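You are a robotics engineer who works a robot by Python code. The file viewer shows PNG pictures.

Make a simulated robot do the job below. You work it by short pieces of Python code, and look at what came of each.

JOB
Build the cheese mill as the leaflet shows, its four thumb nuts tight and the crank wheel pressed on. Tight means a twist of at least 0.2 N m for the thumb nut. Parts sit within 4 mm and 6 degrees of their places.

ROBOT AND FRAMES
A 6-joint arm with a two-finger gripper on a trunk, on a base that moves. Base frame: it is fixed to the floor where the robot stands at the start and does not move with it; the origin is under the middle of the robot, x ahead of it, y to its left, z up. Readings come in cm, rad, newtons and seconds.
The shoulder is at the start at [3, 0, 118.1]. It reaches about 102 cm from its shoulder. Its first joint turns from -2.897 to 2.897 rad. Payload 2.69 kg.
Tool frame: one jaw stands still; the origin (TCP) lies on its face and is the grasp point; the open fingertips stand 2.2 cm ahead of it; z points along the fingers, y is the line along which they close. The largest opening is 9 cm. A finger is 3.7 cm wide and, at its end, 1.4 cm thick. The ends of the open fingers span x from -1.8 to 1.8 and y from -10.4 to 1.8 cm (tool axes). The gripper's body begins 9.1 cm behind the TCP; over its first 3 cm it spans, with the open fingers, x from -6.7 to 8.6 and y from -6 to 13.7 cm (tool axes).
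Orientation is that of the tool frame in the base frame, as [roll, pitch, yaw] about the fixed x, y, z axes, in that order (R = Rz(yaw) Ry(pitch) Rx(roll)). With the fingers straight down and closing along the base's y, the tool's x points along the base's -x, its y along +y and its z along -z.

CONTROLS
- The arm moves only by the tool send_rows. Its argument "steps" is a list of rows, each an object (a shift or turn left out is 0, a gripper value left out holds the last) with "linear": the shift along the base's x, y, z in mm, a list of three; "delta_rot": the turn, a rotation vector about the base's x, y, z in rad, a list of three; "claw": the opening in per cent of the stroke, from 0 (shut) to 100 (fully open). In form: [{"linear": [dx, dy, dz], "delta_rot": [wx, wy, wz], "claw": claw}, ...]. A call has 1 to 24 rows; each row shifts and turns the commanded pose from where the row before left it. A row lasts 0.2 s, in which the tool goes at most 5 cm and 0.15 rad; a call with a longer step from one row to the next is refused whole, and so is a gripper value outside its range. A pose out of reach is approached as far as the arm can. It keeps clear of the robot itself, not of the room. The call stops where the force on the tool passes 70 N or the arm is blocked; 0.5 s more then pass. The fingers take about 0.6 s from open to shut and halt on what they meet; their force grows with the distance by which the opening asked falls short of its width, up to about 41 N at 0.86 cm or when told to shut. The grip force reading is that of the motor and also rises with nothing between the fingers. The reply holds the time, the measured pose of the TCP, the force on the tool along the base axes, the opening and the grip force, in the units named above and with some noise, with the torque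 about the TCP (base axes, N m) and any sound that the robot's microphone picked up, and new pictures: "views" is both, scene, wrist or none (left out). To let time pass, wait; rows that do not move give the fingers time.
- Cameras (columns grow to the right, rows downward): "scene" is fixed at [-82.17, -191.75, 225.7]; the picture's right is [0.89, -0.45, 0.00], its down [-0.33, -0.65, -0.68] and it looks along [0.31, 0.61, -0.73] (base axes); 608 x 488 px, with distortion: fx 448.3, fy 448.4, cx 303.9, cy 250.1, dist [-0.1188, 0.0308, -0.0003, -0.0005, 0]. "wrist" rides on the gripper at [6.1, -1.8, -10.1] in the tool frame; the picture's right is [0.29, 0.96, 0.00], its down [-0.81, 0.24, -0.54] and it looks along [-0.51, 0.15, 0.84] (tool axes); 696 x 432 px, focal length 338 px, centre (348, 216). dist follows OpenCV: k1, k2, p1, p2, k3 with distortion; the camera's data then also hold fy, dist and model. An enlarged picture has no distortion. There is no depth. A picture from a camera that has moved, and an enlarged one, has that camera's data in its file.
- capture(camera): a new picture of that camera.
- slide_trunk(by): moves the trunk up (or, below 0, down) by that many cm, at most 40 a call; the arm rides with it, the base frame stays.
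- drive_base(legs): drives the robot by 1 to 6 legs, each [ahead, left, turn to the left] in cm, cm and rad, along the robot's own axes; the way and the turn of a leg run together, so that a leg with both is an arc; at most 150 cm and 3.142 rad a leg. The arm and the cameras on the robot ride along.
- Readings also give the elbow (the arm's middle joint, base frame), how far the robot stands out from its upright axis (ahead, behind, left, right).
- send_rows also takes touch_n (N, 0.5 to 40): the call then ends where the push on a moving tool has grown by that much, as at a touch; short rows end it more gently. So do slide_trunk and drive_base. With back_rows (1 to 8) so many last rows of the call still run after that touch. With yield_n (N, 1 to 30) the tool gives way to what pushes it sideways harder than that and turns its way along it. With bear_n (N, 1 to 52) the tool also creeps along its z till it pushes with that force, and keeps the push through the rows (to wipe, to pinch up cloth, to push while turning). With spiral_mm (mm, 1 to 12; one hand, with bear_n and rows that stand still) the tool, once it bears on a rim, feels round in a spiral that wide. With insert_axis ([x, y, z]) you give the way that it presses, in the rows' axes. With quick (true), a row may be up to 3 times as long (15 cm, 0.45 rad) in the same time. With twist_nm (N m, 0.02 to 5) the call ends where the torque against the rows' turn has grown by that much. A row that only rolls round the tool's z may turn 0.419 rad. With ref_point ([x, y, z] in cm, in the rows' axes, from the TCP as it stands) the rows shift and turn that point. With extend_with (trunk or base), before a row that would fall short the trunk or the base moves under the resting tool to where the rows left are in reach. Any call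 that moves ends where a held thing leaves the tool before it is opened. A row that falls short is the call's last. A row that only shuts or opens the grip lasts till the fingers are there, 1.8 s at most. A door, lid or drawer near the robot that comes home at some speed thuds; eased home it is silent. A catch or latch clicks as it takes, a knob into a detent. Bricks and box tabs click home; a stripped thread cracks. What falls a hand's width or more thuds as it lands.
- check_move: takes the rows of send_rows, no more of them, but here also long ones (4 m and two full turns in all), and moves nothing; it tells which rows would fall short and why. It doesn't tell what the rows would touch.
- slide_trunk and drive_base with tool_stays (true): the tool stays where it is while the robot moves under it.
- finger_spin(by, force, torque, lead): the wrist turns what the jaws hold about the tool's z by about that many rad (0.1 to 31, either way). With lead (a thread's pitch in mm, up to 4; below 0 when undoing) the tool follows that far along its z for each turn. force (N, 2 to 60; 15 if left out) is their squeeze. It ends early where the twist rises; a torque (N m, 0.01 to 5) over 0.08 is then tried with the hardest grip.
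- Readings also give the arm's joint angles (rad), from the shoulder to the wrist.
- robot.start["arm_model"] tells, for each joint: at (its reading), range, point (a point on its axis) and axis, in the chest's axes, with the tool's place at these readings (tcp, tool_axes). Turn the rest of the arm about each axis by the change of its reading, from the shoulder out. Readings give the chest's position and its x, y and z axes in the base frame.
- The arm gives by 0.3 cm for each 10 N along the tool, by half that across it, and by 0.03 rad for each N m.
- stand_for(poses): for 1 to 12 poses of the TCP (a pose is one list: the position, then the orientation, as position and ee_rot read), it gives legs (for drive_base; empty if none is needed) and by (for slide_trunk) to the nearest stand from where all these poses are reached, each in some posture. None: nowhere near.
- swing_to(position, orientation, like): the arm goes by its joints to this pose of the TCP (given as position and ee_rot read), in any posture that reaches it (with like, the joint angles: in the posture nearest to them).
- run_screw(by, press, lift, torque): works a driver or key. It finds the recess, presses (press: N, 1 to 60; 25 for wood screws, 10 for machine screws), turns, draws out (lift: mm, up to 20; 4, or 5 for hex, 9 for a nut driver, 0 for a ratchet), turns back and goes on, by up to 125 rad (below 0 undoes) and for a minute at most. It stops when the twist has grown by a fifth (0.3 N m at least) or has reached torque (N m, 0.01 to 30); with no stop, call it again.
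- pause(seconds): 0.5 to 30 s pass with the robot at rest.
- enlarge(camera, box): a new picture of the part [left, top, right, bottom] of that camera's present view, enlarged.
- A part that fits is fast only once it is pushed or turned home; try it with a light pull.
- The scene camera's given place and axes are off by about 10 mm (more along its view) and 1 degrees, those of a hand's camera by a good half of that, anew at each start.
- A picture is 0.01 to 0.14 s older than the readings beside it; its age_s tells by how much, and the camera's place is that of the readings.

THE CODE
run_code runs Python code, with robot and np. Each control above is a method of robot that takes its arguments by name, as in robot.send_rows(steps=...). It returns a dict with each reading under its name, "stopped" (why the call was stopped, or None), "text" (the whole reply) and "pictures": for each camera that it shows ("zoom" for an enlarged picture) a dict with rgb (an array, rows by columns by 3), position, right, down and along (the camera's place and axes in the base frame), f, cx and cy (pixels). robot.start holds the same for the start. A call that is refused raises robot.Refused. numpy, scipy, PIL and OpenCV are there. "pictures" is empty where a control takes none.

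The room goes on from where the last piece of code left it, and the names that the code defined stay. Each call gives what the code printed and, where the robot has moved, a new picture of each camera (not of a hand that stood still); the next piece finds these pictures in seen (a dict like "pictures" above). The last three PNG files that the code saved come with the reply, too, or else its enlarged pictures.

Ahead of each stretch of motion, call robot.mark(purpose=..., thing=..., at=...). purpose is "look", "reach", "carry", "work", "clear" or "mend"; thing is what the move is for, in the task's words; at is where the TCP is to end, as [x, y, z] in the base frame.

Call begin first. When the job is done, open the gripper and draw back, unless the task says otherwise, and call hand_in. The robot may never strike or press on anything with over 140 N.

Request:
begin()

```text
The code runs in /workdir/runs/start0.
time: 0.0
position: [40.92, -28.2, 119.93]
ee_rot: [3.14, -0.002, -3.14]
force: [-0.6, 0.1, 0.2]
ft_torque: [-0.02, -0.01, 0.01]
grip_width: 9.01
finger_force: 0.1
joint angles: [0.641, 0.194, 0.0, 1.836, 0.0, 1.11, -0.641]
elbow: [12.46, -6.87, 156.91]
trunk travel left (down, up): [-25.0, 29.0]
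robot x, y, heading: [-0.05, -0.12, -0.002]
stands out: [49.0, 27.0, 27.0, 38.9]
chest position: [0.33, -0.14, 118.04]
chest axes: [[1.0, 0.0, -0.002], [0.0, 1.0, 0.0012], [0.002, -0.0012, 1.0]]
at 0 s; pictures: scene, wrist
```

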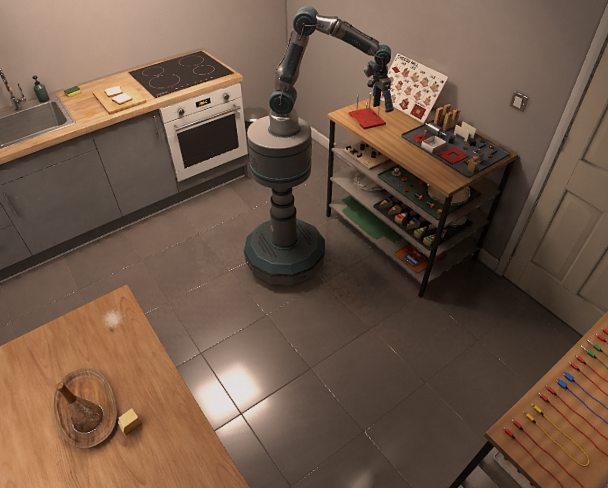

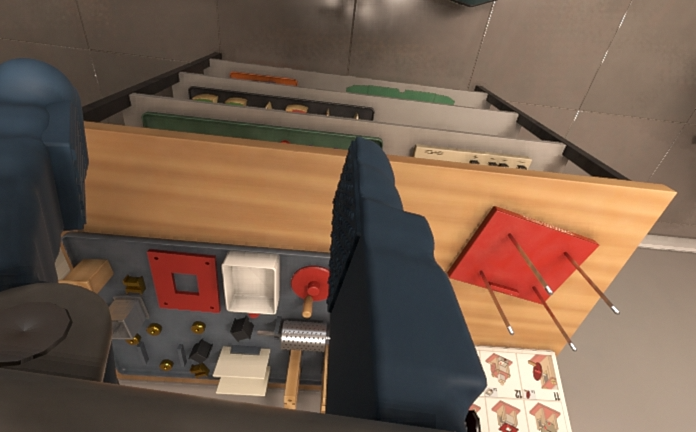

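```python
print(robot.start.keys())
print(robot.start['text'])
print(robot.start['arm_model'])
for k,v in robot.start['pictures'].items():
    print(k,{a:b for a,b in v.items() if a!='rgb'})
r=robot.enlarge(camera='scene',box=[375,45,460,130])
r=robot.enlarge(camera='scene',box=[395,95,515,190])
r=robot.enlarge(camera='scene',box=[335,80,415,145])
```

```text
dict_keys(['stopped', 'text', 'time', 'position', 'ee_rot', 'force', 'ft_torque', 'grip_width', 'finger_force', 'joint angles', 'elbow', 'trunk travel left (down, up)', 'robot x, y, heading', 'stands out', 'chest position', 'chest axes', 'pictures', 'arm_model'])
time: 0.0
position: [40.92, -28.2, 119.93]
ee_rot: [3.14, -0.002, -3.14]
force: [-0.6, 0.1, 0.2]
ft_torque: [-0.02, -0.01, 0.01]
grip_width: 9.01
finger_force: 0.1
joint angles: [0.641, 0.194, 0.0, 1.836, 0.0, 1.11, -0.641]
elbow: [12.46, -6.87, 156.91]
trunk travel left (down, up): [-25.0, 29.0]
robot x, y, heading: [-0.05, -0.12, -0.002]
stands out: [49.0, 27.0, 27.0, 38.9]
chest position: [0.33, -0.14, 118.04]
chest axes: [[1.0, 0.0, -0.002], [0.0, 1.0, 0.0012], [0.002, -0.0012, 1.0]]
{'at': [0.64001, 0.19356, 0.0, 1.83644, 0.00035, 1.11073, -0.64036], 'range': [[-2.86234, 2.86234], [-1.46608, 2.05949], [0.0, 0.0], [0.03491, 2.56563], [-2.86234, 2.86234], [-2.00713, 2.00713], [-3.00197, 3.00197]], 'point': [[2.8, 0.12, -17.24], [2.76, 0.14, 0.07], [4.62, -1.24, 12.02], [12.05, -6.79, 39.14], [22.08, -14.25, 37.41], [40.4, -27.89, 26.18], [40.42, -27.9, 19.18]], 'axis': [[0.002, -0.0012, -1.0], [0.5972, 0.8021, 0.0002], [0.0, 0.0, 0.0], [0.5972, 0.8021, 0.0002], [0.7199, -0.5359, -0.4411], [0.5974, 0.802, 0.0006], [0.0029, -0.0015, -1.0]], 'slides': [False, False, False, False, False, False, False], 'tcp': [40.47, -27.93, 2.38], 'tool_axes': [[-1.0, -0.0001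, -0.0029], [-0.0001, 1.0, -0.0015], [0.0029, -0.0015, -1.0]]}
scene {'position': array([ -82.17, -191.75,  225.7 ]), 'right': array([ 0.8932, -0.4496,  0.    ]), 'down': array([-0.3291, -0.6538, -0.6814]), 'along': array([ 0.3064,  0.6086, -0.7319]), 'f': 448.3, 'cx': 303.9, 'cy': 250.1, 'fy': 448.4, 'dist': array([-0.1188,  0.0308, -0.0003, -0.0005,  0.    ]), 'model': 'radial', 'age_s': 0.054}
wrist {'position': array([ 34.92, -29.98, 130.04]), 'right': array([-0.2884,  0.9575,  0.0023]), 'down': array([0.8082, 0.2422, 0.5367]), 'along': array([ 0.5133,  0.1567, -0.8438]), 'f': 337.5, 'cx': 348.0, 'cy': 216.0, 'age_s': 0.053}
at 0 s; pictures: 002_zoom.png, 003_zoom.png, 004_zoom.png
```

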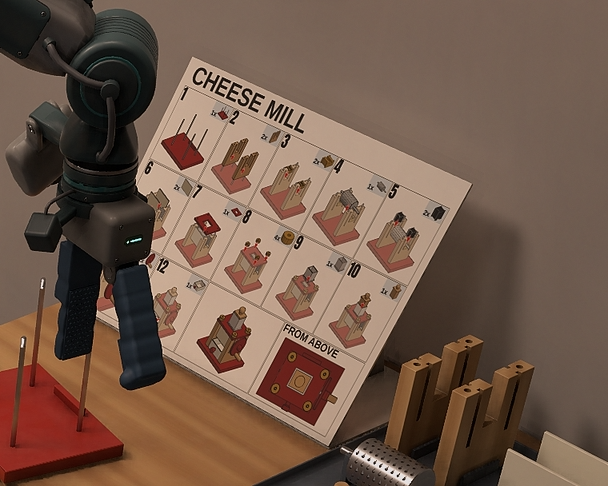

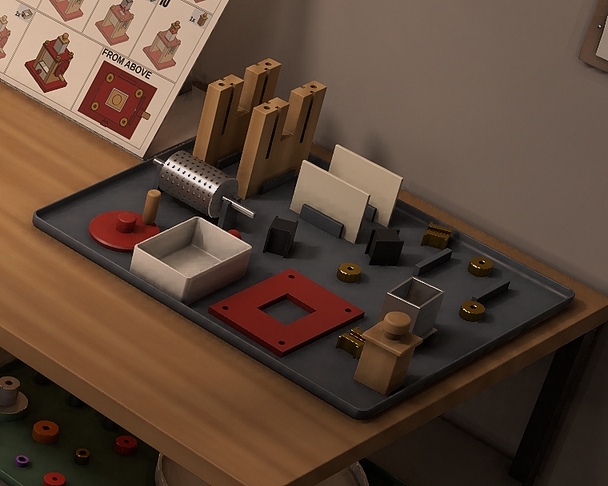

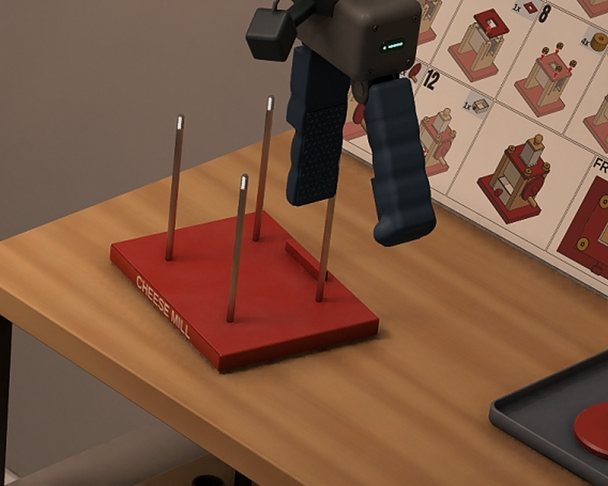

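```python
r=robot.enlarge(camera='wrist',box=[50,225,220,400])
r=robot.enlarge(camera='wrist',box=[190,235,360,410])
r=robot.enlarge(camera='wrist',box=[440,190,660,432])
print({a:b for a,b in r['pictures']['zoom'].items() if a!='rgb'}, r['pictures']['zoom']['rgb'].shape)
import os; print(os.listdir('.'))
```

```text
{'position': array([ 34.92, -29.98, 130.04]), 'right': array([-0.2884,  0.9575,  0.0023]), 'down': array([0.8082, 0.2422, 0.5367]), 'along': array([ 0.5133,  0.1567, -0.8438]), 'f': 602.5, 'cx': 74.8, 'cy': 46.4, 'age_s': 0.053} (432, 696, 3)
['now.json', '.link', '.new', '.mark', '.shown', 'printed.txt', 'pics']
at 0 s; pictures: 005_zoom.png, 006_zoom.png, 007_zoom.png
```

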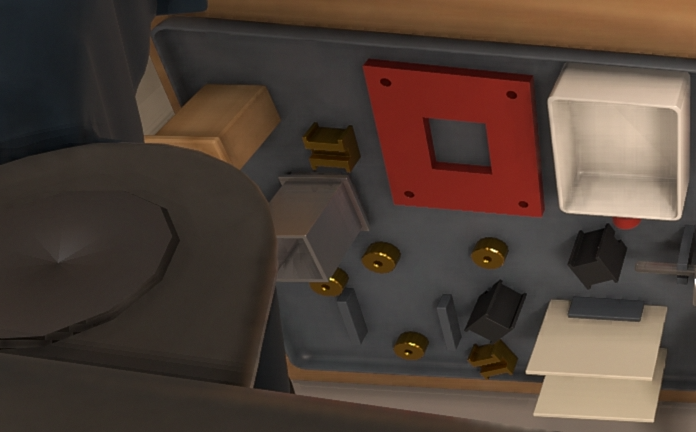

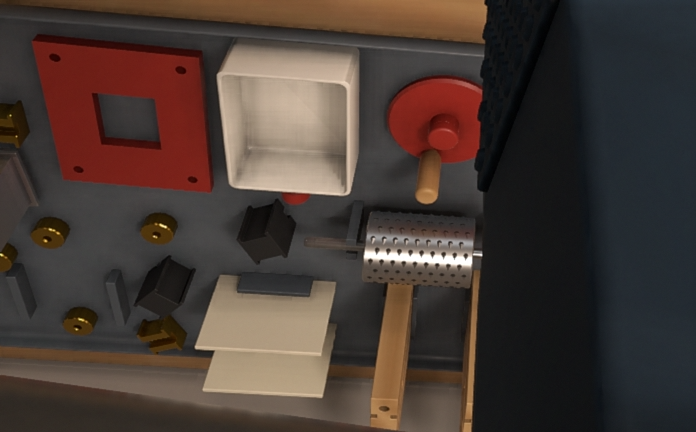

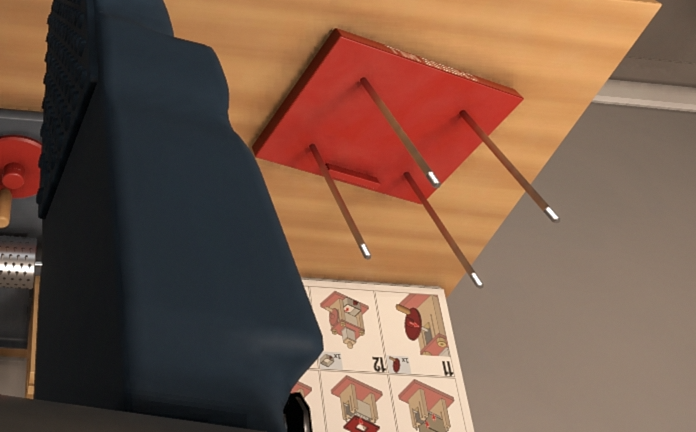

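```python
import cv2, json
from PIL import Image
from scipy.spatial.transform import Rotation as Rot
np.set_printoptions(precision=3,suppress=True,linewidth=160)
def ray(P,u,v):
    f=P['f'];fy=P.get('fy',f)
    if P.get('dist') is not None and np.any(np.array(P['dist'])!=0):
        K=np.array([[f,0,P['cx']],[0,fy,P['cy']],[0,0,1]])
        x,y=cv2.undistortPoints(np.array([[[u,v]]],float),K,np.array(P['dist'],float))[0,0]
    else:
        x=(u-P['cx'])/f;y=(v-P['cy'])/fy
    d=np.array(P['along'])+x*np.array(P['right'])+y*np.array(P['down'])
    return np.array(P['position'],float),d/np.linalg.norm(d)
def onz(P,u,v,z):
    o,d=ray(P,u,v);return o+d*(z-o[2])/d[2]
def proj(P,X):
    X=np.atleast_2d(X)-P['position']
    a=X@P['along'];x=X@P['right']/a;y=X@P['down']/a
    if P.get('dist') is not None:
        k1,k2,p1,p2,k3=P['dist'];r2=x*x+y*y;s=1+k1*r2+k2*r2*r2+k3*r2**3
        x,y=x*s+2*p1*x*y+p2*(r2+2*x*x),y*s+p1*(r2+2*y*y)+2*p2*x*y
    return np.c_[P['cx']+P['f']*x,P['cy']+P.get('fy',P['f'])*y]
def tri(obs):
    A=np.zeros((3,3));b=np.zeros(3);rs=[ray(*o) for o in obs]
    for o,d in rs:
        M=np.eye(3)-np.outer(d,d);A+=M;b+=M@o
    X=np.linalg.solve(A,b)
    return X,np.array([np.linalg.norm(np.cross(X-o,d)) for o,d in rs])
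def zoom(cam,box):
    return robot.enlarge(camera=cam,box=list(map(float,box)))['pictures']['zoom']
def save(P,name):
    Image.fromarray(P['rgb'] if isinstance(P,dict) else P).save(name)
S0=robot.start['pictures']['scene'];W0=robot.start['pictures']['wrist']
s_leaf=zoom('scene',[375,45,460,130]);s_tray=zoom('scene',[395,95,515,190]);s_base=zoom('scene',[335,80,415,145])
w_a=zoom('wrist',[50,225,220,400]);w_b=zoom('wrist',[190,235,360,410]);w_c=zoom('wrist',[440,190,660,432])
for n,a,b in [('base corner front-right',(s_base,220,357),(w_c,337,29)),('front-left',(s_base,111,246),(w_c,523,98)),('back right',(s_base,379,319),(w_c,254,154)),
 ('rod FR top',(s_base,245,175),(w_c,435,184)),('rod FL top',(s_base,181,115),(w_c,556,220)),('rod BL top',(s_base,271,96),(w_c,480,287)),
 ('rod FR foot',(s_base,231,321),(w_c,363,80)),('rod FL foot',(s_base,169,260),(w_c,463,114)),('rod BL foot',(s_base,257,240),(w_c,407,174)),('rod BR foot',(s_base,320,301),(w_c,312,146)),
 ('nut',(s_tray,349,267),(w_a,489,257)),('lid hole',(s_tray,226,308),(w_a,512,95)),('lid hole2',(s_tray,282,343),(w_a,386,82)),('table corner',(S0,327,113),(W0,676,190))]:
    print(n,*tri([a,b]))
for u,v in [(192,57),(472,183),(330,445)]:
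    print(ray(s_leaf,u,v))
```

```text
base corner front-right [55.826  2.286 81.023] [0.122 0.122]
front-left [58.595 25.573 79.292] [0.903 0.903]
back right [72.588  2.418 80.161] [0.437 0.437]
rod FR top [64.415 13.764 89.782] [0.163 0.163]
rod FL top [63.335 23.392 91.855] [1.02 1.02]
rod BL top [95.805 54.828 70.611] [0.166 0.166]
rod FR foot [61.354  9.164 79.227] [0.198 0.198]
rod FL foot [63.1   22.721 77.892] [0.664 0.664]
rod BL foot [74.449 24.96  75.475] [0.246 0.246]
rod BR foot [71.151  9.318 78.467] [0.237 0.237]
nut [ 96.366 -42.776  84.084] [0.945 0.945]
lid hole [ 78.966 -42.357  83.375] [0.921 0.921]
lid hole2 [ 79.971 -50.871  83.68 ] [0.935 0.935]
table corner [44.563 28.523 80.748] [0.767 0.767]
(array([ -82.17, -191.75,  225.7 ]), array([ 0.578,  0.722, -0.379]))
(array([ -82.17, -191.75,  225.7 ]), array([ 0.652,  0.639, -0.409]))
(array([ -82.17, -191.75,  225.7 ]), array([ 0.599,  0.627, -0.498]))
at 0 s; pictures: 011_zoom.png, 012_zoom.png, 013_zoom.png
```

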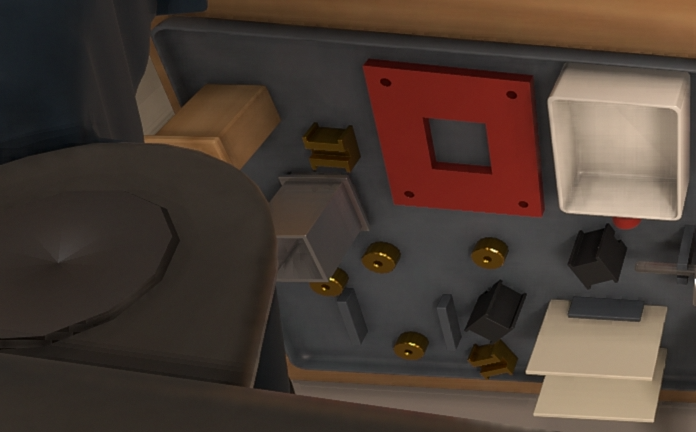

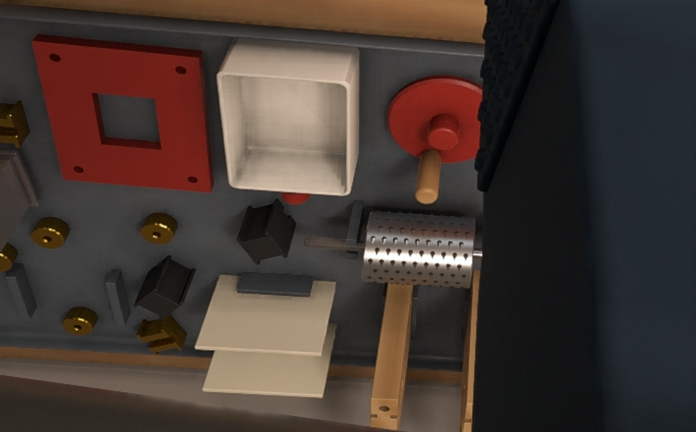

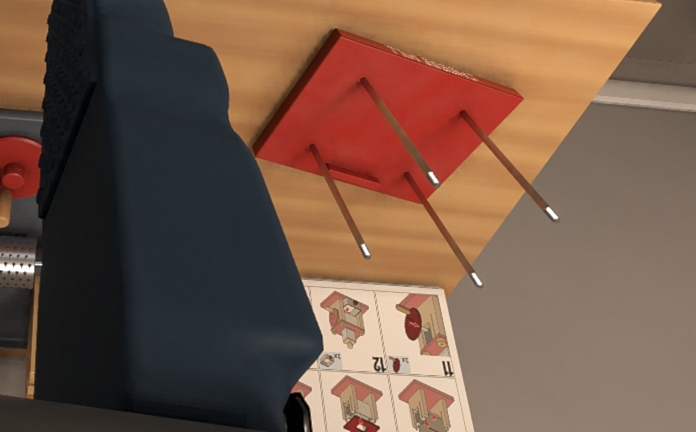

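```python
z1=zoom('scene',[305,95,405,225]); z2=zoom('scene',[395,165,525,305])
for z in (z1,z2): print({a:b for a,b in z.items() if a!='rgb'})
```

```text
{'position': array([ -82.17, -191.75,  225.7 ]), 'right': array([ 0.893, -0.45 ,  0.   ]), 'down': array([-0.329, -0.654, -0.681]), 'along': array([ 0.306,  0.609, -0.732]), 'f': 1638.5, 'cx': 113.3, 'cy': 578.1, 'age_s': 0.054}
{'position': array([ -82.17, -191.75,  225.7 ]), 'right': array([ 0.893, -0.45 ,  0.   ]), 'down': array([-0.329, -0.654, -0.681]), 'along': array([ 0.306,  0.609, -0.732]), 'f': 1507.5, 'cx': -234.6, 'cy': 295.7, 'age_s': 0.054}
at 0 s; pictures: 014_zoom.png, 015_zoom.png
```

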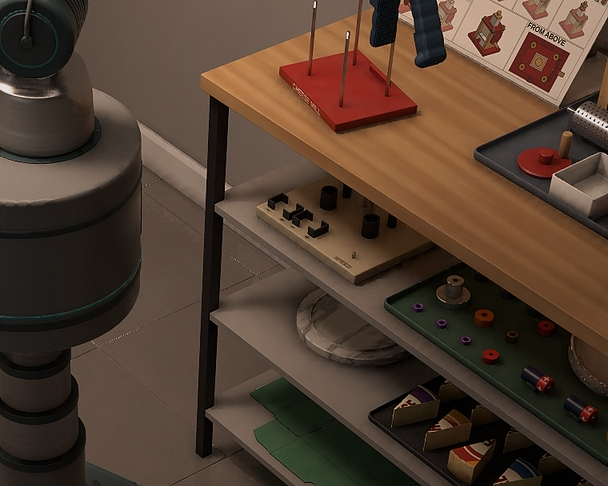

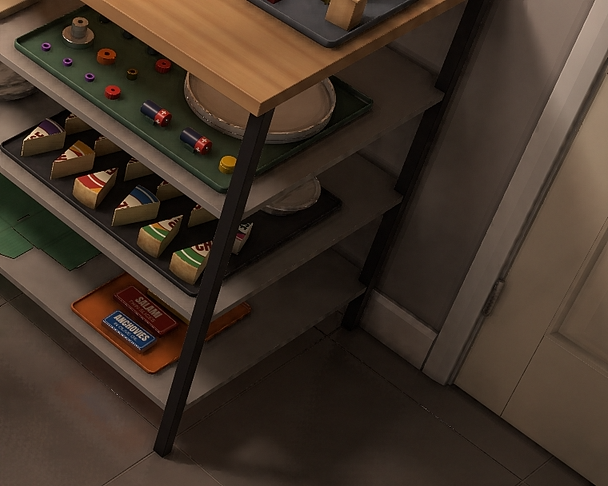

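```python
f1=onz(z1,203,457,0);f2=onz(z2,163,456,0);print(f1,f2)
for z in [78,80,82,84,86,88,90]:
    print(z,onz(z1,201,73,z),onz(z2,259,103,z),onz(W0,676,190,z), onz(s_leaf,330,445,z), onz(s_base,220,357,z),onz(w_c,337,29,z))
```

```text
[43.547 17.647  0.   ] [ 60.088 -73.76    0.   ]
78 [46.797 30.738 78.   ] [ 64.643 -66.919  78.   ] [44.985 33.004 78.   ] [95.634 -5.668 78.   ] [58.799  6.252 78.   ] [57.017  4.362 78.   ]
80 [45.051 27.725 80.   ] [ 62.655 -68.609  80.   ] [44.598 30.584 80.   ] [93.226 -8.188 80.   ] [56.89   3.571 80.   ] [56.168  3.042 80.   ]
82 [43.305 24.713 82.   ] [ 60.667 -70.3    82.   ] [44.211 28.163 82.   ] [ 90.818 -10.708  82.   ] [54.981  0.89  82.   ] [55.319  1.722 82.   ]
84 [41.558 21.7   84.   ] [ 58.679 -71.99   84.   ] [43.824 25.742 84.   ] [ 88.411 -13.227  84.   ] [53.072 -1.791 84.   ] [54.47   0.402 84.   ]
86 [39.812 18.687 86.   ] [ 56.691 -73.68   86.   ] [43.437 23.322 86.   ] [ 86.003 -15.747  86.   ] [51.164 -4.472 86.   ] [53.62  -0.918 86.   ]
88 [38.066 15.675 88.   ] [ 54.703 -75.371  88.   ] [43.051 20.901 88.   ] [ 83.596 -18.267  88.   ] [49.255 -7.153 88.   ] [52.771 -2.238 88.   ]
90 [36.319 12.662 90.   ] [ 52.715 -77.061  90.   ] [42.664 18.481 90.   ] [ 81.188 -20.787  90.   ] [47.346 -9.835 90.   ] [51.922 -3.557 90.   ]
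at 0 s; pictures: none, as the robot has not moved
```

```python
zt=85
for n,p in dict(nut1=(349,270),nut2=(481,268),nut3=(473,312),lid=(286,310),tub=(190,275),wheel=(125,228),pusher=(380,378),hopper=(410,325),frame1=(215,165),frame2=(270,185),panel1=(325,228),panel2=(365,215),black1=(280,248),black2=(385,255),brass1=(437,242),brass2=(350,348),drum=(195,205),tray1=(34,218),tray2=(362,416),tray3=(575,295)).items():
    print(n,onz(s_tray,*p,zt))
print('wrist')
for n,p in dict(nut1=(489,257),nut2=(410,348),nut3=(381,260),nut4=(328,285),lid=(458,143),brass1=(492,360),brass2=(332,150),black2=(497,310),black1=(598,255)).items():
    print(n,onz(w_a,*p,zt+0.5))
for p in [(337,29),(523,98),(254,154),(363,80),(463,114),(407,174),(312,146)]: print(onz(w_c,*p,86))
print(onz(W0,676,190,84.5),onz(W0,90,123,84.5))
for p in [(330,445),(180,362)]: print(onz(s_leaf,*p,84.5))
print(onz(w_c,443,290,84.5),onz(w_c,305,281,84.5))
```

```text
nut1 [ 93.301 -45.053  85.   ]
nut2 [107.243 -51.617  85.   ]
nut3 [100.23  -57.843  85.   ]
lid [ 81.586 -48.026  85.   ]
tub [ 76.22  -37.586  85.   ]
wheel [ 75.444 -26.314  85.   ]
pusher [ 82.422 -62.663  85.   ]
hopper [ 92.138 -56.563  85.   ]
frame1 [ 93.805 -20.013  85.   ]
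frame2 [ 96.906 -26.633  85.   ]
panel1 [ 96.631 -36.978  85.   ]
panel2 [102.756 -36.947  85.   ]
black1 [ 89.116 -37.897  85.   ]
black2 [ 99.122 -44.554  85.   ]
brass1 [106.432 -45.214  85.   ]
brass2 [ 83.198 -56.909  85.   ]
drum [ 85.979 -26.074  85.   ]
tray1 [ 67.052 -19.698  85.   ]
tray2 [ 76.12  -66.999  85.   ]
tray3 [112.989 -60.552  85.   ]
wrist
nut1 [ 96.026 -42.539  85.5  ]
nut2 [110.401 -48.473  85.5  ]
nut3 [ 98.882 -50.846  85.5  ]
nut4 [103.39  -55.051  85.5  ]
lid [ 83.919 -45.436  85.5  ]
brass1 [110.158 -41.446  85.5  ]
brass2 [ 87.254 -54.184  85.5  ]
black2 [102.771 -41.482  85.5  ]
black1 [ 93.282 -34.18   85.5  ]
[53.62  -0.918 86.   ]
[55.276 19.238 86.   ]
[68.622 -1.412 86.   ]
[57.7   4.06 86.  ]
[58.466 15.113 86.   ]
[66.669 14.487 86.   ]
[66.066  3.521 86.   ]
[43.728 25.137 84.5  ] [ 58.347 -59.409  84.5  ]
[ 87.809 -13.857  84.5  ]
[83.325  8.567 84.5  ]
[83.258 31.17  84.5  ] [86.484 14.332 84.5  ]
at 0 s; pictures: none, as the robot has not moved
```

```python
R0=np.diag([-1.,1,-1])
def Rz(a): return Rot.from_euler('z',a,degrees=True).as_matrix()
def Ry(a): return Rot.from_euler('y',a,degrees=True).as_matrix()
def Rx(a): return Rot.from_euler('x',a,degrees=True).as_matrix()
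def RT(yaw,pitch=0,roll=0): return Rz(yaw)@Ry(-pitch)@Rx(roll)@R0   # pitch>0: fingers lean forward
def pose_of(r): return np.array(r['position'],float),Rot.from_euler('xyz',r['ee_rot']).as_matrix()
p0,Rs=pose_of(robot.start)
Cn_R=Rs.T@np.c_[W0['right'],W0['down'],W0['along']];Cn_t=Rs.T@(W0['position']-p0)
print(Cn_R.T,Cn_t)
def simcam(p,R):
    C=R@Cn_R
    return dict(position=p+R@Cn_t,right=C[:,0],down=C[:,1],along=C[:,2],f=337.5,cx=348.,cy=216.)
TU=np.array([np.cos(np.radians(10)),np.sin(np.radians(10)),0]);TV=np.array([-TU[1],TU[0],0]);Z=np.array([0,0,1.])
o,d=ray(s_leaf,472,183);br=onz(s_leaf,330,445,84.5);t=(br-o)@TV/(d@TV);tr=o+t*d;print(br,tr,np.linalg.norm(tr-br))
up=tr-br;BR=np.array([91.5,-12,84.5]);BL=np.array([83.3,31.2,84.5])
leaf=[BR,BL,BL+up,BR+up]
base=[np.array(x) for x in [(53.6,-0.9,86),(55.3,19.2,86),(70.3,18.7,86),(68.6,-1.4,86)]]
def simview(p,R):
    im=W0['rgb'].copy()//2;P=simcam(np.array(p,float),R)
    for poly,c in ((leaf,(255,255,0)),(base,(255,0,0)),([np.array(x) for x in [(69,-17,85),(78,-64,85),(115,-58,85),(106,-11,85)]],(0,255,255))):
        X=np.array(poly)
        if np.all((X-P['position'])@P['along']>1): cv2.polylines(im,[proj(P,X).astype(np.int32)],True,c,2)
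    return im
ims=[simview([52,-12,120],RT(0,20)),simview([52,0,120],RT(5,20)),simview([55,8,118],RT(10,22)),simview([50,-5,120],RT(30,20))]
save(np.vstack([np.hstack(ims[:2]),np.hstack(ims[2:])]),'sim.png')
```

```text
[[ 0.287  0.958 -0.   ]
 [-0.808  0.242 -0.538]
 [-0.515  0.155  0.843]] [  6.023  -1.754 -10.101]
[ 87.809 -13.857  84.5  ] [101.816 -11.388 110.375] 29.52612336951596
at 0 s; pictures: sim.png
```

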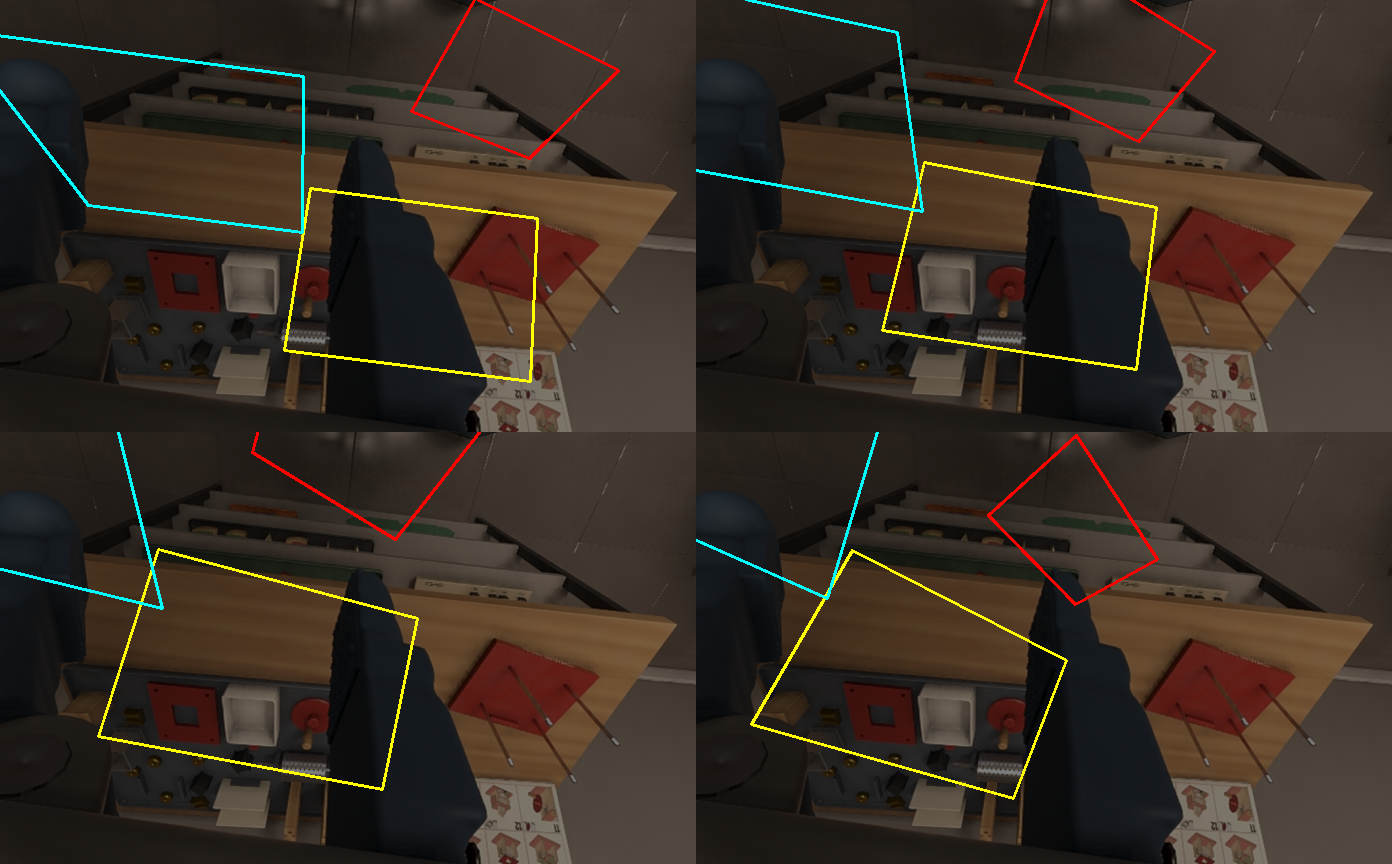

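```python
from scipy.spatial.transform import Slerp
from scipy.interpolate import CubicSpline
state={'r':robot.start,'claw':100.,'cmd':pose_of(robot.start)}
LOG=[]
def rows_for(wps,start=None,claw=None,vmax=4.0,wmax=0.13,acc=1.5,blend=None,claw_span=(0,1)):
    """wps: list of (pos,R). Rounded polyline with eased speed; cm per row."""
    p,R=start if start is not None else state['cmd']
    P=[np.array(p,float)]+[np.array(w[0],float) for w in wps];Q=[R]
    for w in wps: Q.append(w[1] if w[1] is not None else Q[-1])
    L=[max(np.linalg.norm(P[i+1]-P[i]),Rot.from_matrix(Q[i+1]@Q[i].T).magnitude()*vmax/wmax,1e-4) for i in range(len(P)-1)]
    S=np.r_[0,np.cumsum(L)];sl=Slerp(S,Rot.from_matrix(np.array(Q)));P=np.array(P)
    def lin(s): return np.array([np.interp(s,S,P[:,k]) for k in range(3)])
    def pos(s):
        for i in range(1,len(S)-1):
            b=min(4.0 if blend is None else blend,L[i-1]/2,L[i]/2)
            if b>0 and abs(s-S[i])<b:
                t=(s-S[i]+b)/(2*b);return (1-t)**2*lin(S[i]-b)+2*t*(1-t)*P[i]+t*t*lin(S[i]+b)
        return lin(s)
    n=1
    while True:
        v=np.array([min(vmax,acc*(i+0.6),acc*(n-i-0.4)) for i in range(n)])
        if v.sum()>=S[-1]: break
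        n+=1
    ss=np.minimum(np.r_[0,np.cumsum(v)]*S[-1]/v.sum(),S[-1]);rows=[];c0=state['claw']
    for i in range(n):
        row={'linear':[float(x) for x in (pos(ss[i+1])-pos(ss[i]))*10],'delta_rot':[float(x) for x in (sl(ss[i+1])*sl(ss[i]).inv()).as_rotvec()]}
        if claw is not None:
            f=np.clip(((i+1)/n-claw_span[0])/(claw_span[1]-claw_span[0]),0,1)
            if f>0: row['claw']=float(c0+(claw-c0)*f)
        rows.append(row)
    return rows,(P[-1],Q[-1])
def brief(r):
    print('t',r['time'],'pos',r['position'],'rot',r['ee_rot'],'F',r['force'],'T',r['ft_torque'],'w',r['grip_width'],'ff',r['finger_force'],'STOP:',r['stopped'])
def took(r,cmd=None):
    state['r']=r;LOG.append({k:v for k,v in r.items() if k!='pictures'})
    state['cmd']=cmd if (cmd is not None and not r['stopped']) else pose_of(r)
    return r
def send(rows,end=None,quiet=False,**kw):
    for i in range(0,len(rows),24):
        r=robot.send_rows(steps=rows[i:i+24],**kw)
        for w in rows[i:i+24]:
            if 'claw' in w: state['claw']=w['claw']
        if r['stopped']: break
    took(r,end)
    if not quiet: brief(r)
    return r
def go(wps,claw=None,vmax=4.0,wmax=0.13,acc=1.5,blend=None,claw_span=(0,1),**kw):
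    rows,end=rows_for(wps,claw=claw,vmax=vmax,wmax=wmax,acc=acc,blend=blend,claw_span=claw_span)
    return send(rows,end,**kw)
def chk(wps):
    p,R=state['cmd'];rows=[]
    for q,Q in wps:
        Q=R if Q is None else Q
        rows.append({'linear':[float(x) for x in (np.array(q)-p)*10],'delta_rot':[float(x) for x in Rot.from_matrix(Q@R.T).as_rotvec()]});p,R=np.array(q,float),Q
    print(robot.check_move(steps=rows)['text'])
ims=[simview([50,10,120],RT(22,16)),simview([48,14,120],RT(18,16)),simview([48,4,120],RT(30,14)),simview([46,-8,120],RT(12,8))]
save(np.vstack([np.hstack(ims[:2]),np.hstack(ims[2:])]),'sim.png')
chk([([50,10,120],RT(22,16))])
```

```text
every row is in reach
at 0 s; pictures: scene, wrist, sim.png
```

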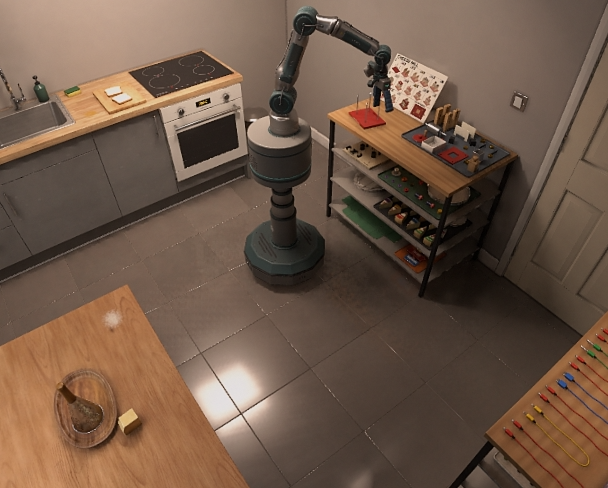

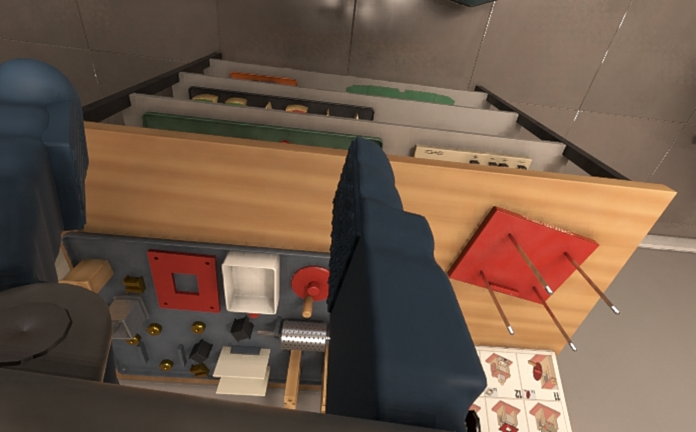

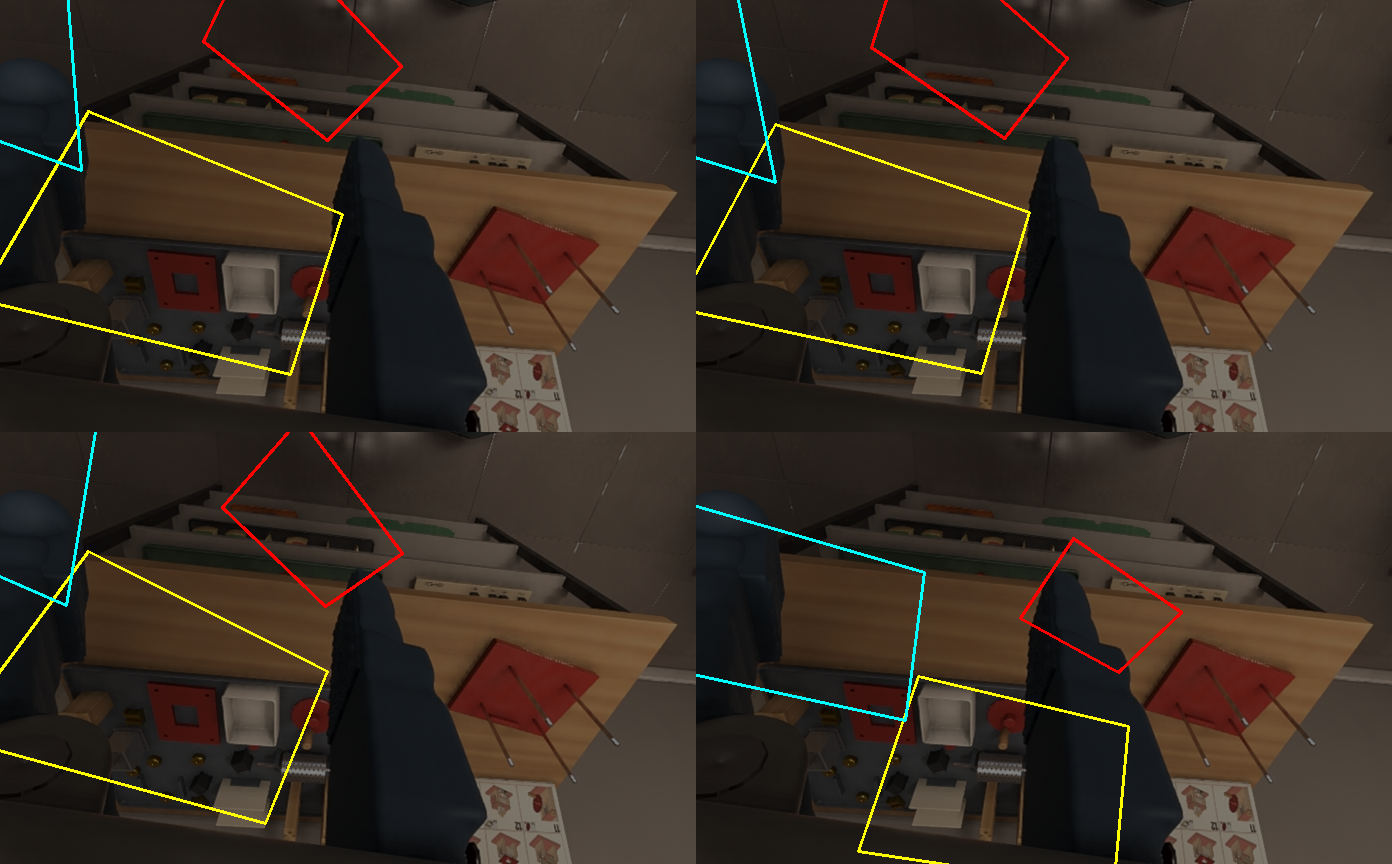

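```python
VIEWS={}
def snap(name,tiles=None):
    r=robot.capture(camera='wrist');P=r['pictures']['wrist']
    VIEWS[name]={'full':P,'pose':state['cmd'],'r':{k:v for k,v in state['r'].items() if k!='pictures'},'z':[]}
    return P
def vz(name,box):
    P=zoom('wrist',box);VIEWS[name]['z'].append(P);return P
VIEWS['start']={'full':W0,'pose':pose_of(robot.start),'r':{k:v for k,v in robot.start.items() if k!='pictures'},'z':[w_a,w_b,w_c]}
robot.mark(purpose='look',thing='leaflet',at=[50,2,118])
r=go([([50,2,118],RT(22,16))])
print(r['text'])
P=snap('leaf1');print({a:b for a,b in P.items() if a!='rgb'})
```

```text
t 3.4 pos [50.01, 2.04, 118.32] rot [3.141, 0.28, -2.764] F [-0.4, -0.1, 0.0] T [-0.02, 0.01, 0.02] w 9.01 ff 0.1 STOP: None
time: 3.4
position: [50.01, 2.04, 118.32]
ee_rot: [3.141, 0.28, -2.764]
force: [-0.4, -0.1, 0.0]
ft_torque: [-0.02, 0.01, 0.02]
grip_width: 9.01
finger_force: 0.1
joint angles: [0.01, 0.075, 0.0, 2.066, 0.155, 0.749, -0.487]
elbow: [10.16, -0.02, 158.33]
joints allow a turn about the tool's z of: [3.491, -2.443]
trunk travel left (down, up): [-25.0, 29.0]
robot x, y, heading: [-0.05, -0.12, -0.002]
stands out: [55.5, 27.0, 27.0, 27.0]
chest position: [0.14, 0.02, 118.09]
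chest axes: [[1.0, 0.0, -0.002], [0.0, 1.0, 0.0], [0.002, 0.0, 1.0]]
{'position': array([ 42.7 ,  -2.79, 126.34]), 'right': array([-0.61 ,  0.789, -0.077]), 'down': array([0.497, 0.457, 0.738]), 'along': array([ 0.618,  0.412, -0.67 ]), 'f': 337.5, 'cx': 348.0, 'cy': 216.0, 'age_s': 0.039}
at 3 s; pictures: scene, wrist
```

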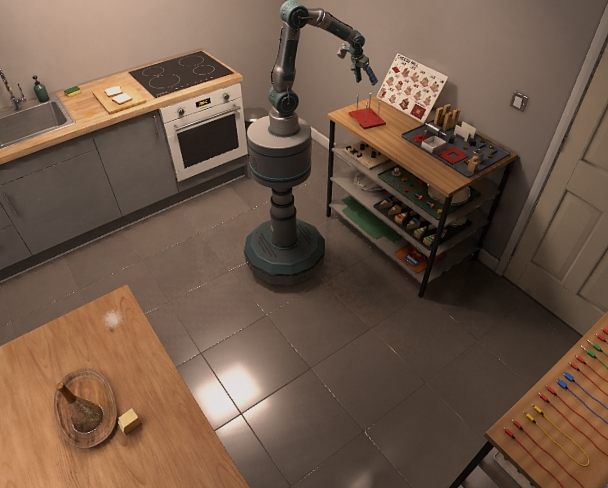

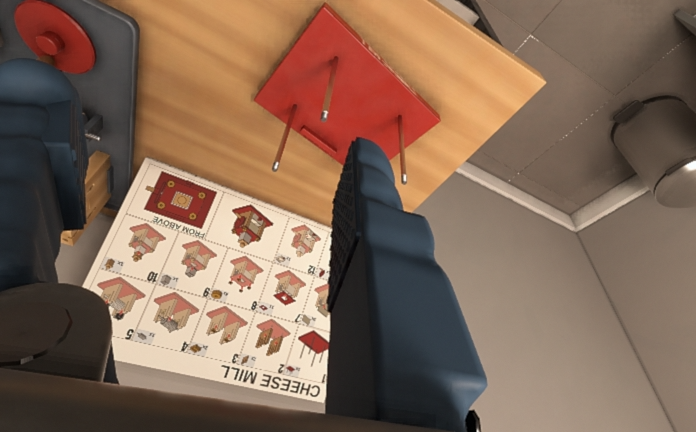

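```python
import time
def hires(cam='wrist',box=(0,0,696,432),k=6):
    """mosaic of enlarged tiles; returns a camera dict for the mosaic"""
    W,H=(696,432) if cam=='wrist' else (608,488)
    tw,th=W/k,H/k
    x0,y0,x1,y1=box
    nx=int(np.ceil((x1-x0)/tw-1e-6));ny=int(np.ceil((y1-y0)/th-1e-6))
    x0=min(x0,W-nx*tw);y0=min(y0,H-ny*th)
    T=[[zoom(cam,[x0+i*tw,y0+j*th,x0+(i+1)*tw,y0+(j+1)*th]) for i in range(nx)] for j in range(ny)]
    P=dict(T[0][0]);P['rgb']=np.vstack([np.hstack([t['rgb'] for t in row]) for row in T])
    P['meta']=[(t['f'],t['cx'],t['cy']) for row in T for t in row]
    return P
t=time.time();H=hires();print(time.time()-t,H['meta'][:8]);VIEWS['leaf1']['H']=H
save(H,'leaf1_full.png')
cs=np.array([(146,158),(0,0)])
im=H['rgb'];save(im[::-1,::-1][int(6*(432-410)):int(6*(432-150)),int(6*(696-340)):int(6*(696-70))].copy(),'leaf1.png')
```

```text
12.100112438201904 [(2025.0, 2088.0, 1296.0), (2025.0, 1392.0, 1296.0), (2025.0, 696.0, 1296.0), (2025.0, 0.0, 1296.0), (2025.0, -696.0, 1296.0), (2025.0, -1392.0, 1296.0), (2025.0, 2088.0, 864.0), (2025.0, 1392.0, 864.0)]
at 3 s; pictures: leaf1.png
```

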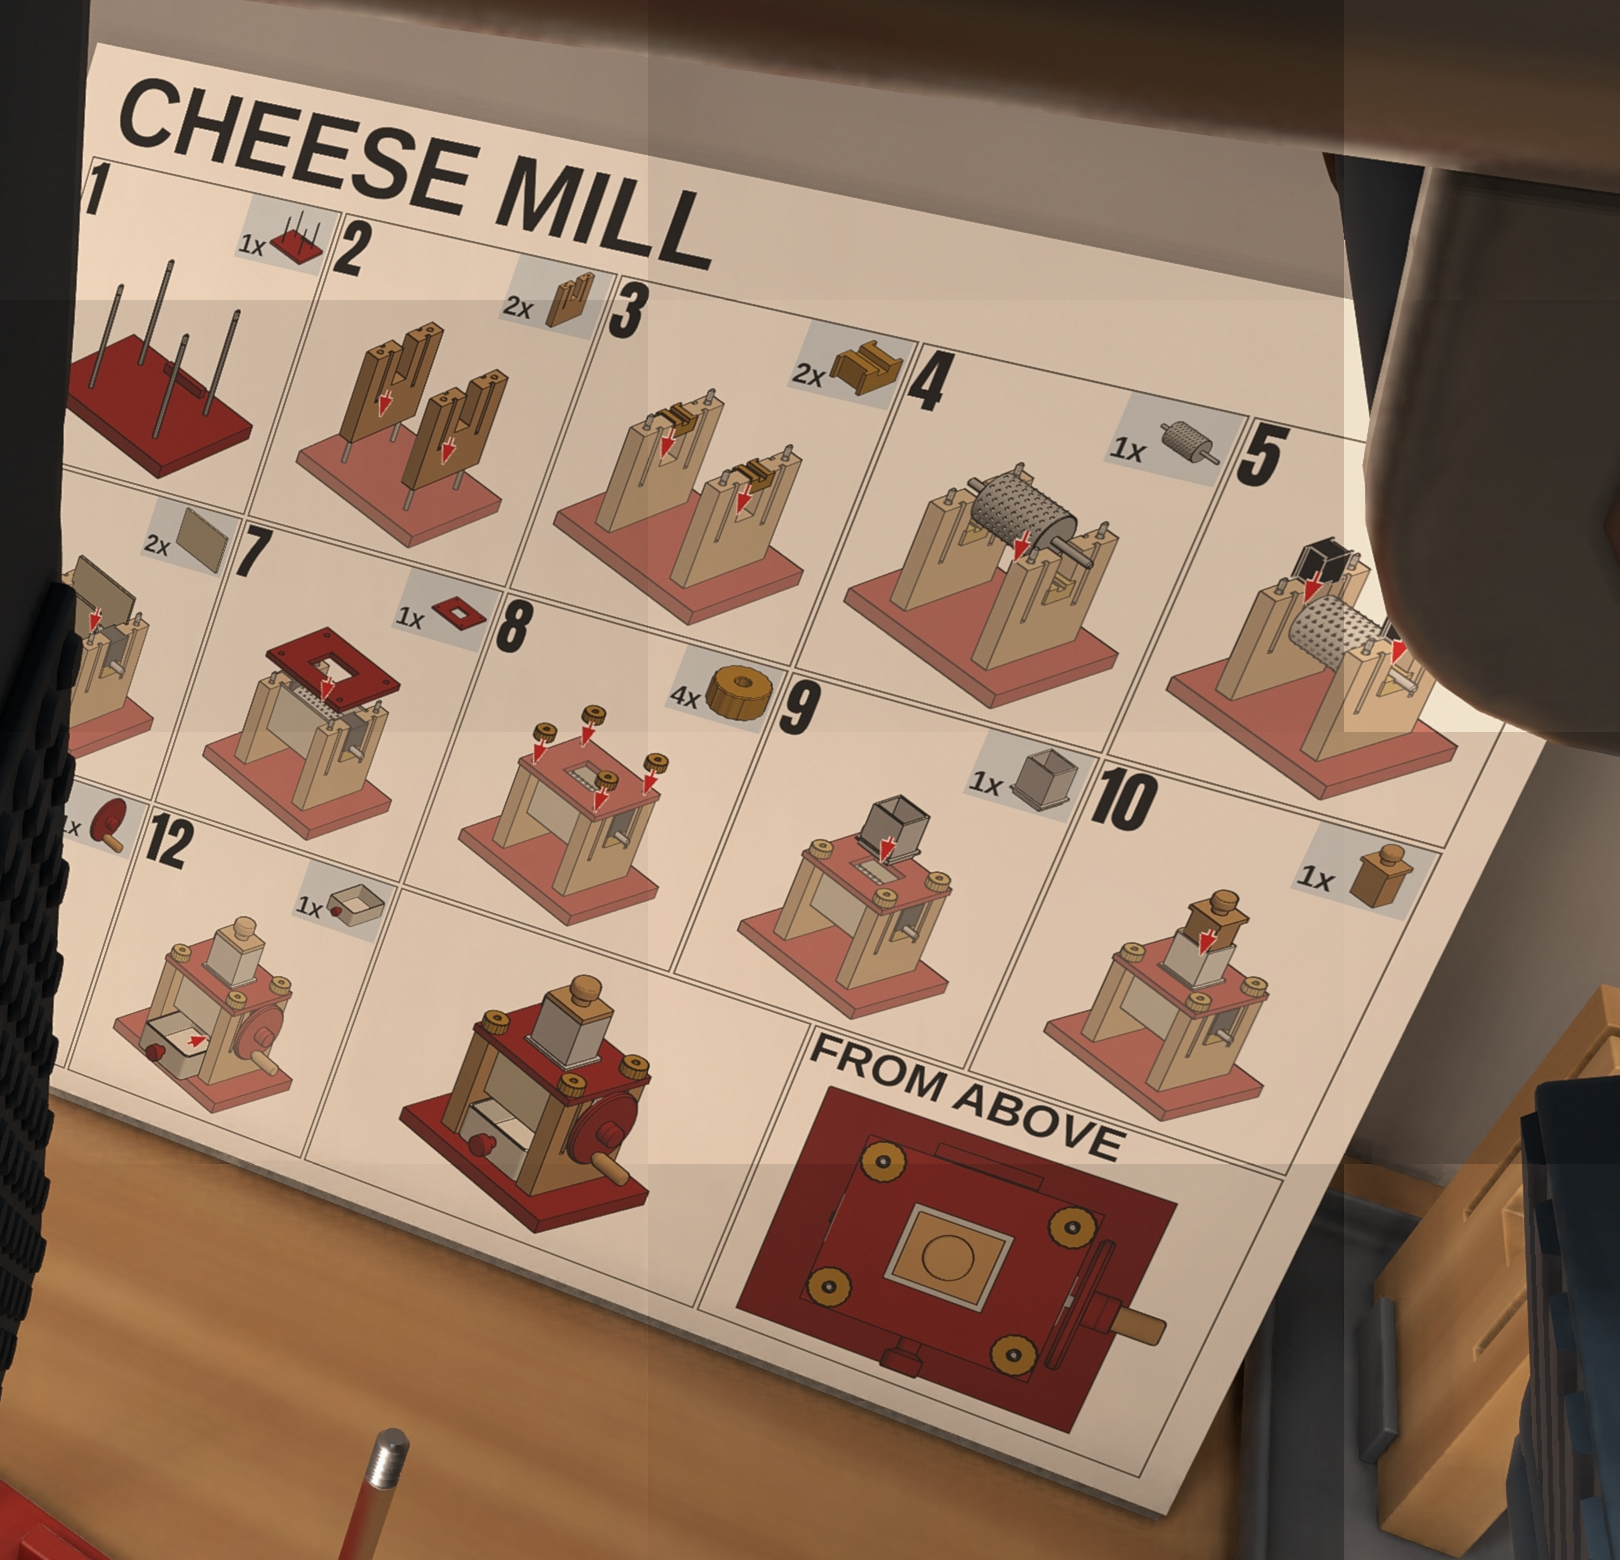

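```python
L=np.array(Image.open('leaf1.png'))
def crop(im,b,k):
    c=im[b[1]:b[3],b[0]:b[2]];return cv2.resize(c,None,fx=k,fy=k,interpolation=cv2.INTER_CUBIC)
save(crop(L,(270,230,930,650),2.4),'a.png')
save(crop(L,(820,370,1500,820),2.3),'b.png')
s=zoom('scene',[372,60,422,112]);save(np.hstack([crop(L,(40,480,500,860),2)[:732],cv2.resize(s['rgb'],None,fx=1.5,fy=1.5)]),'c.png')
```

```text
Traceback (most recent call last):
  File "code11", line 7, in <module>
    s=zoom('scene',[372,60,422,112]);save(np.hstack([crop(L,(40,480,500,860),2)[:732],cv2.resize(s['rgb'],None,fx=1.5,fy=1.5)]),'c.png')
                                          ~~~~~~~~~^^^^^^^^^^^^^^^^^^^^^^^^^^^^^^^^^^^^^^^^^^^^^^^^^^^^^^^^^^^^^^^^^^^^^^^^^^^^
ValueError: all the input array dimensions except for the concatenation axis must match exactly, but along dimension 0, the array at index 0 has size 732 and the array at index 1 has size 729
at 3 s; pictures: a.png, b.png
```

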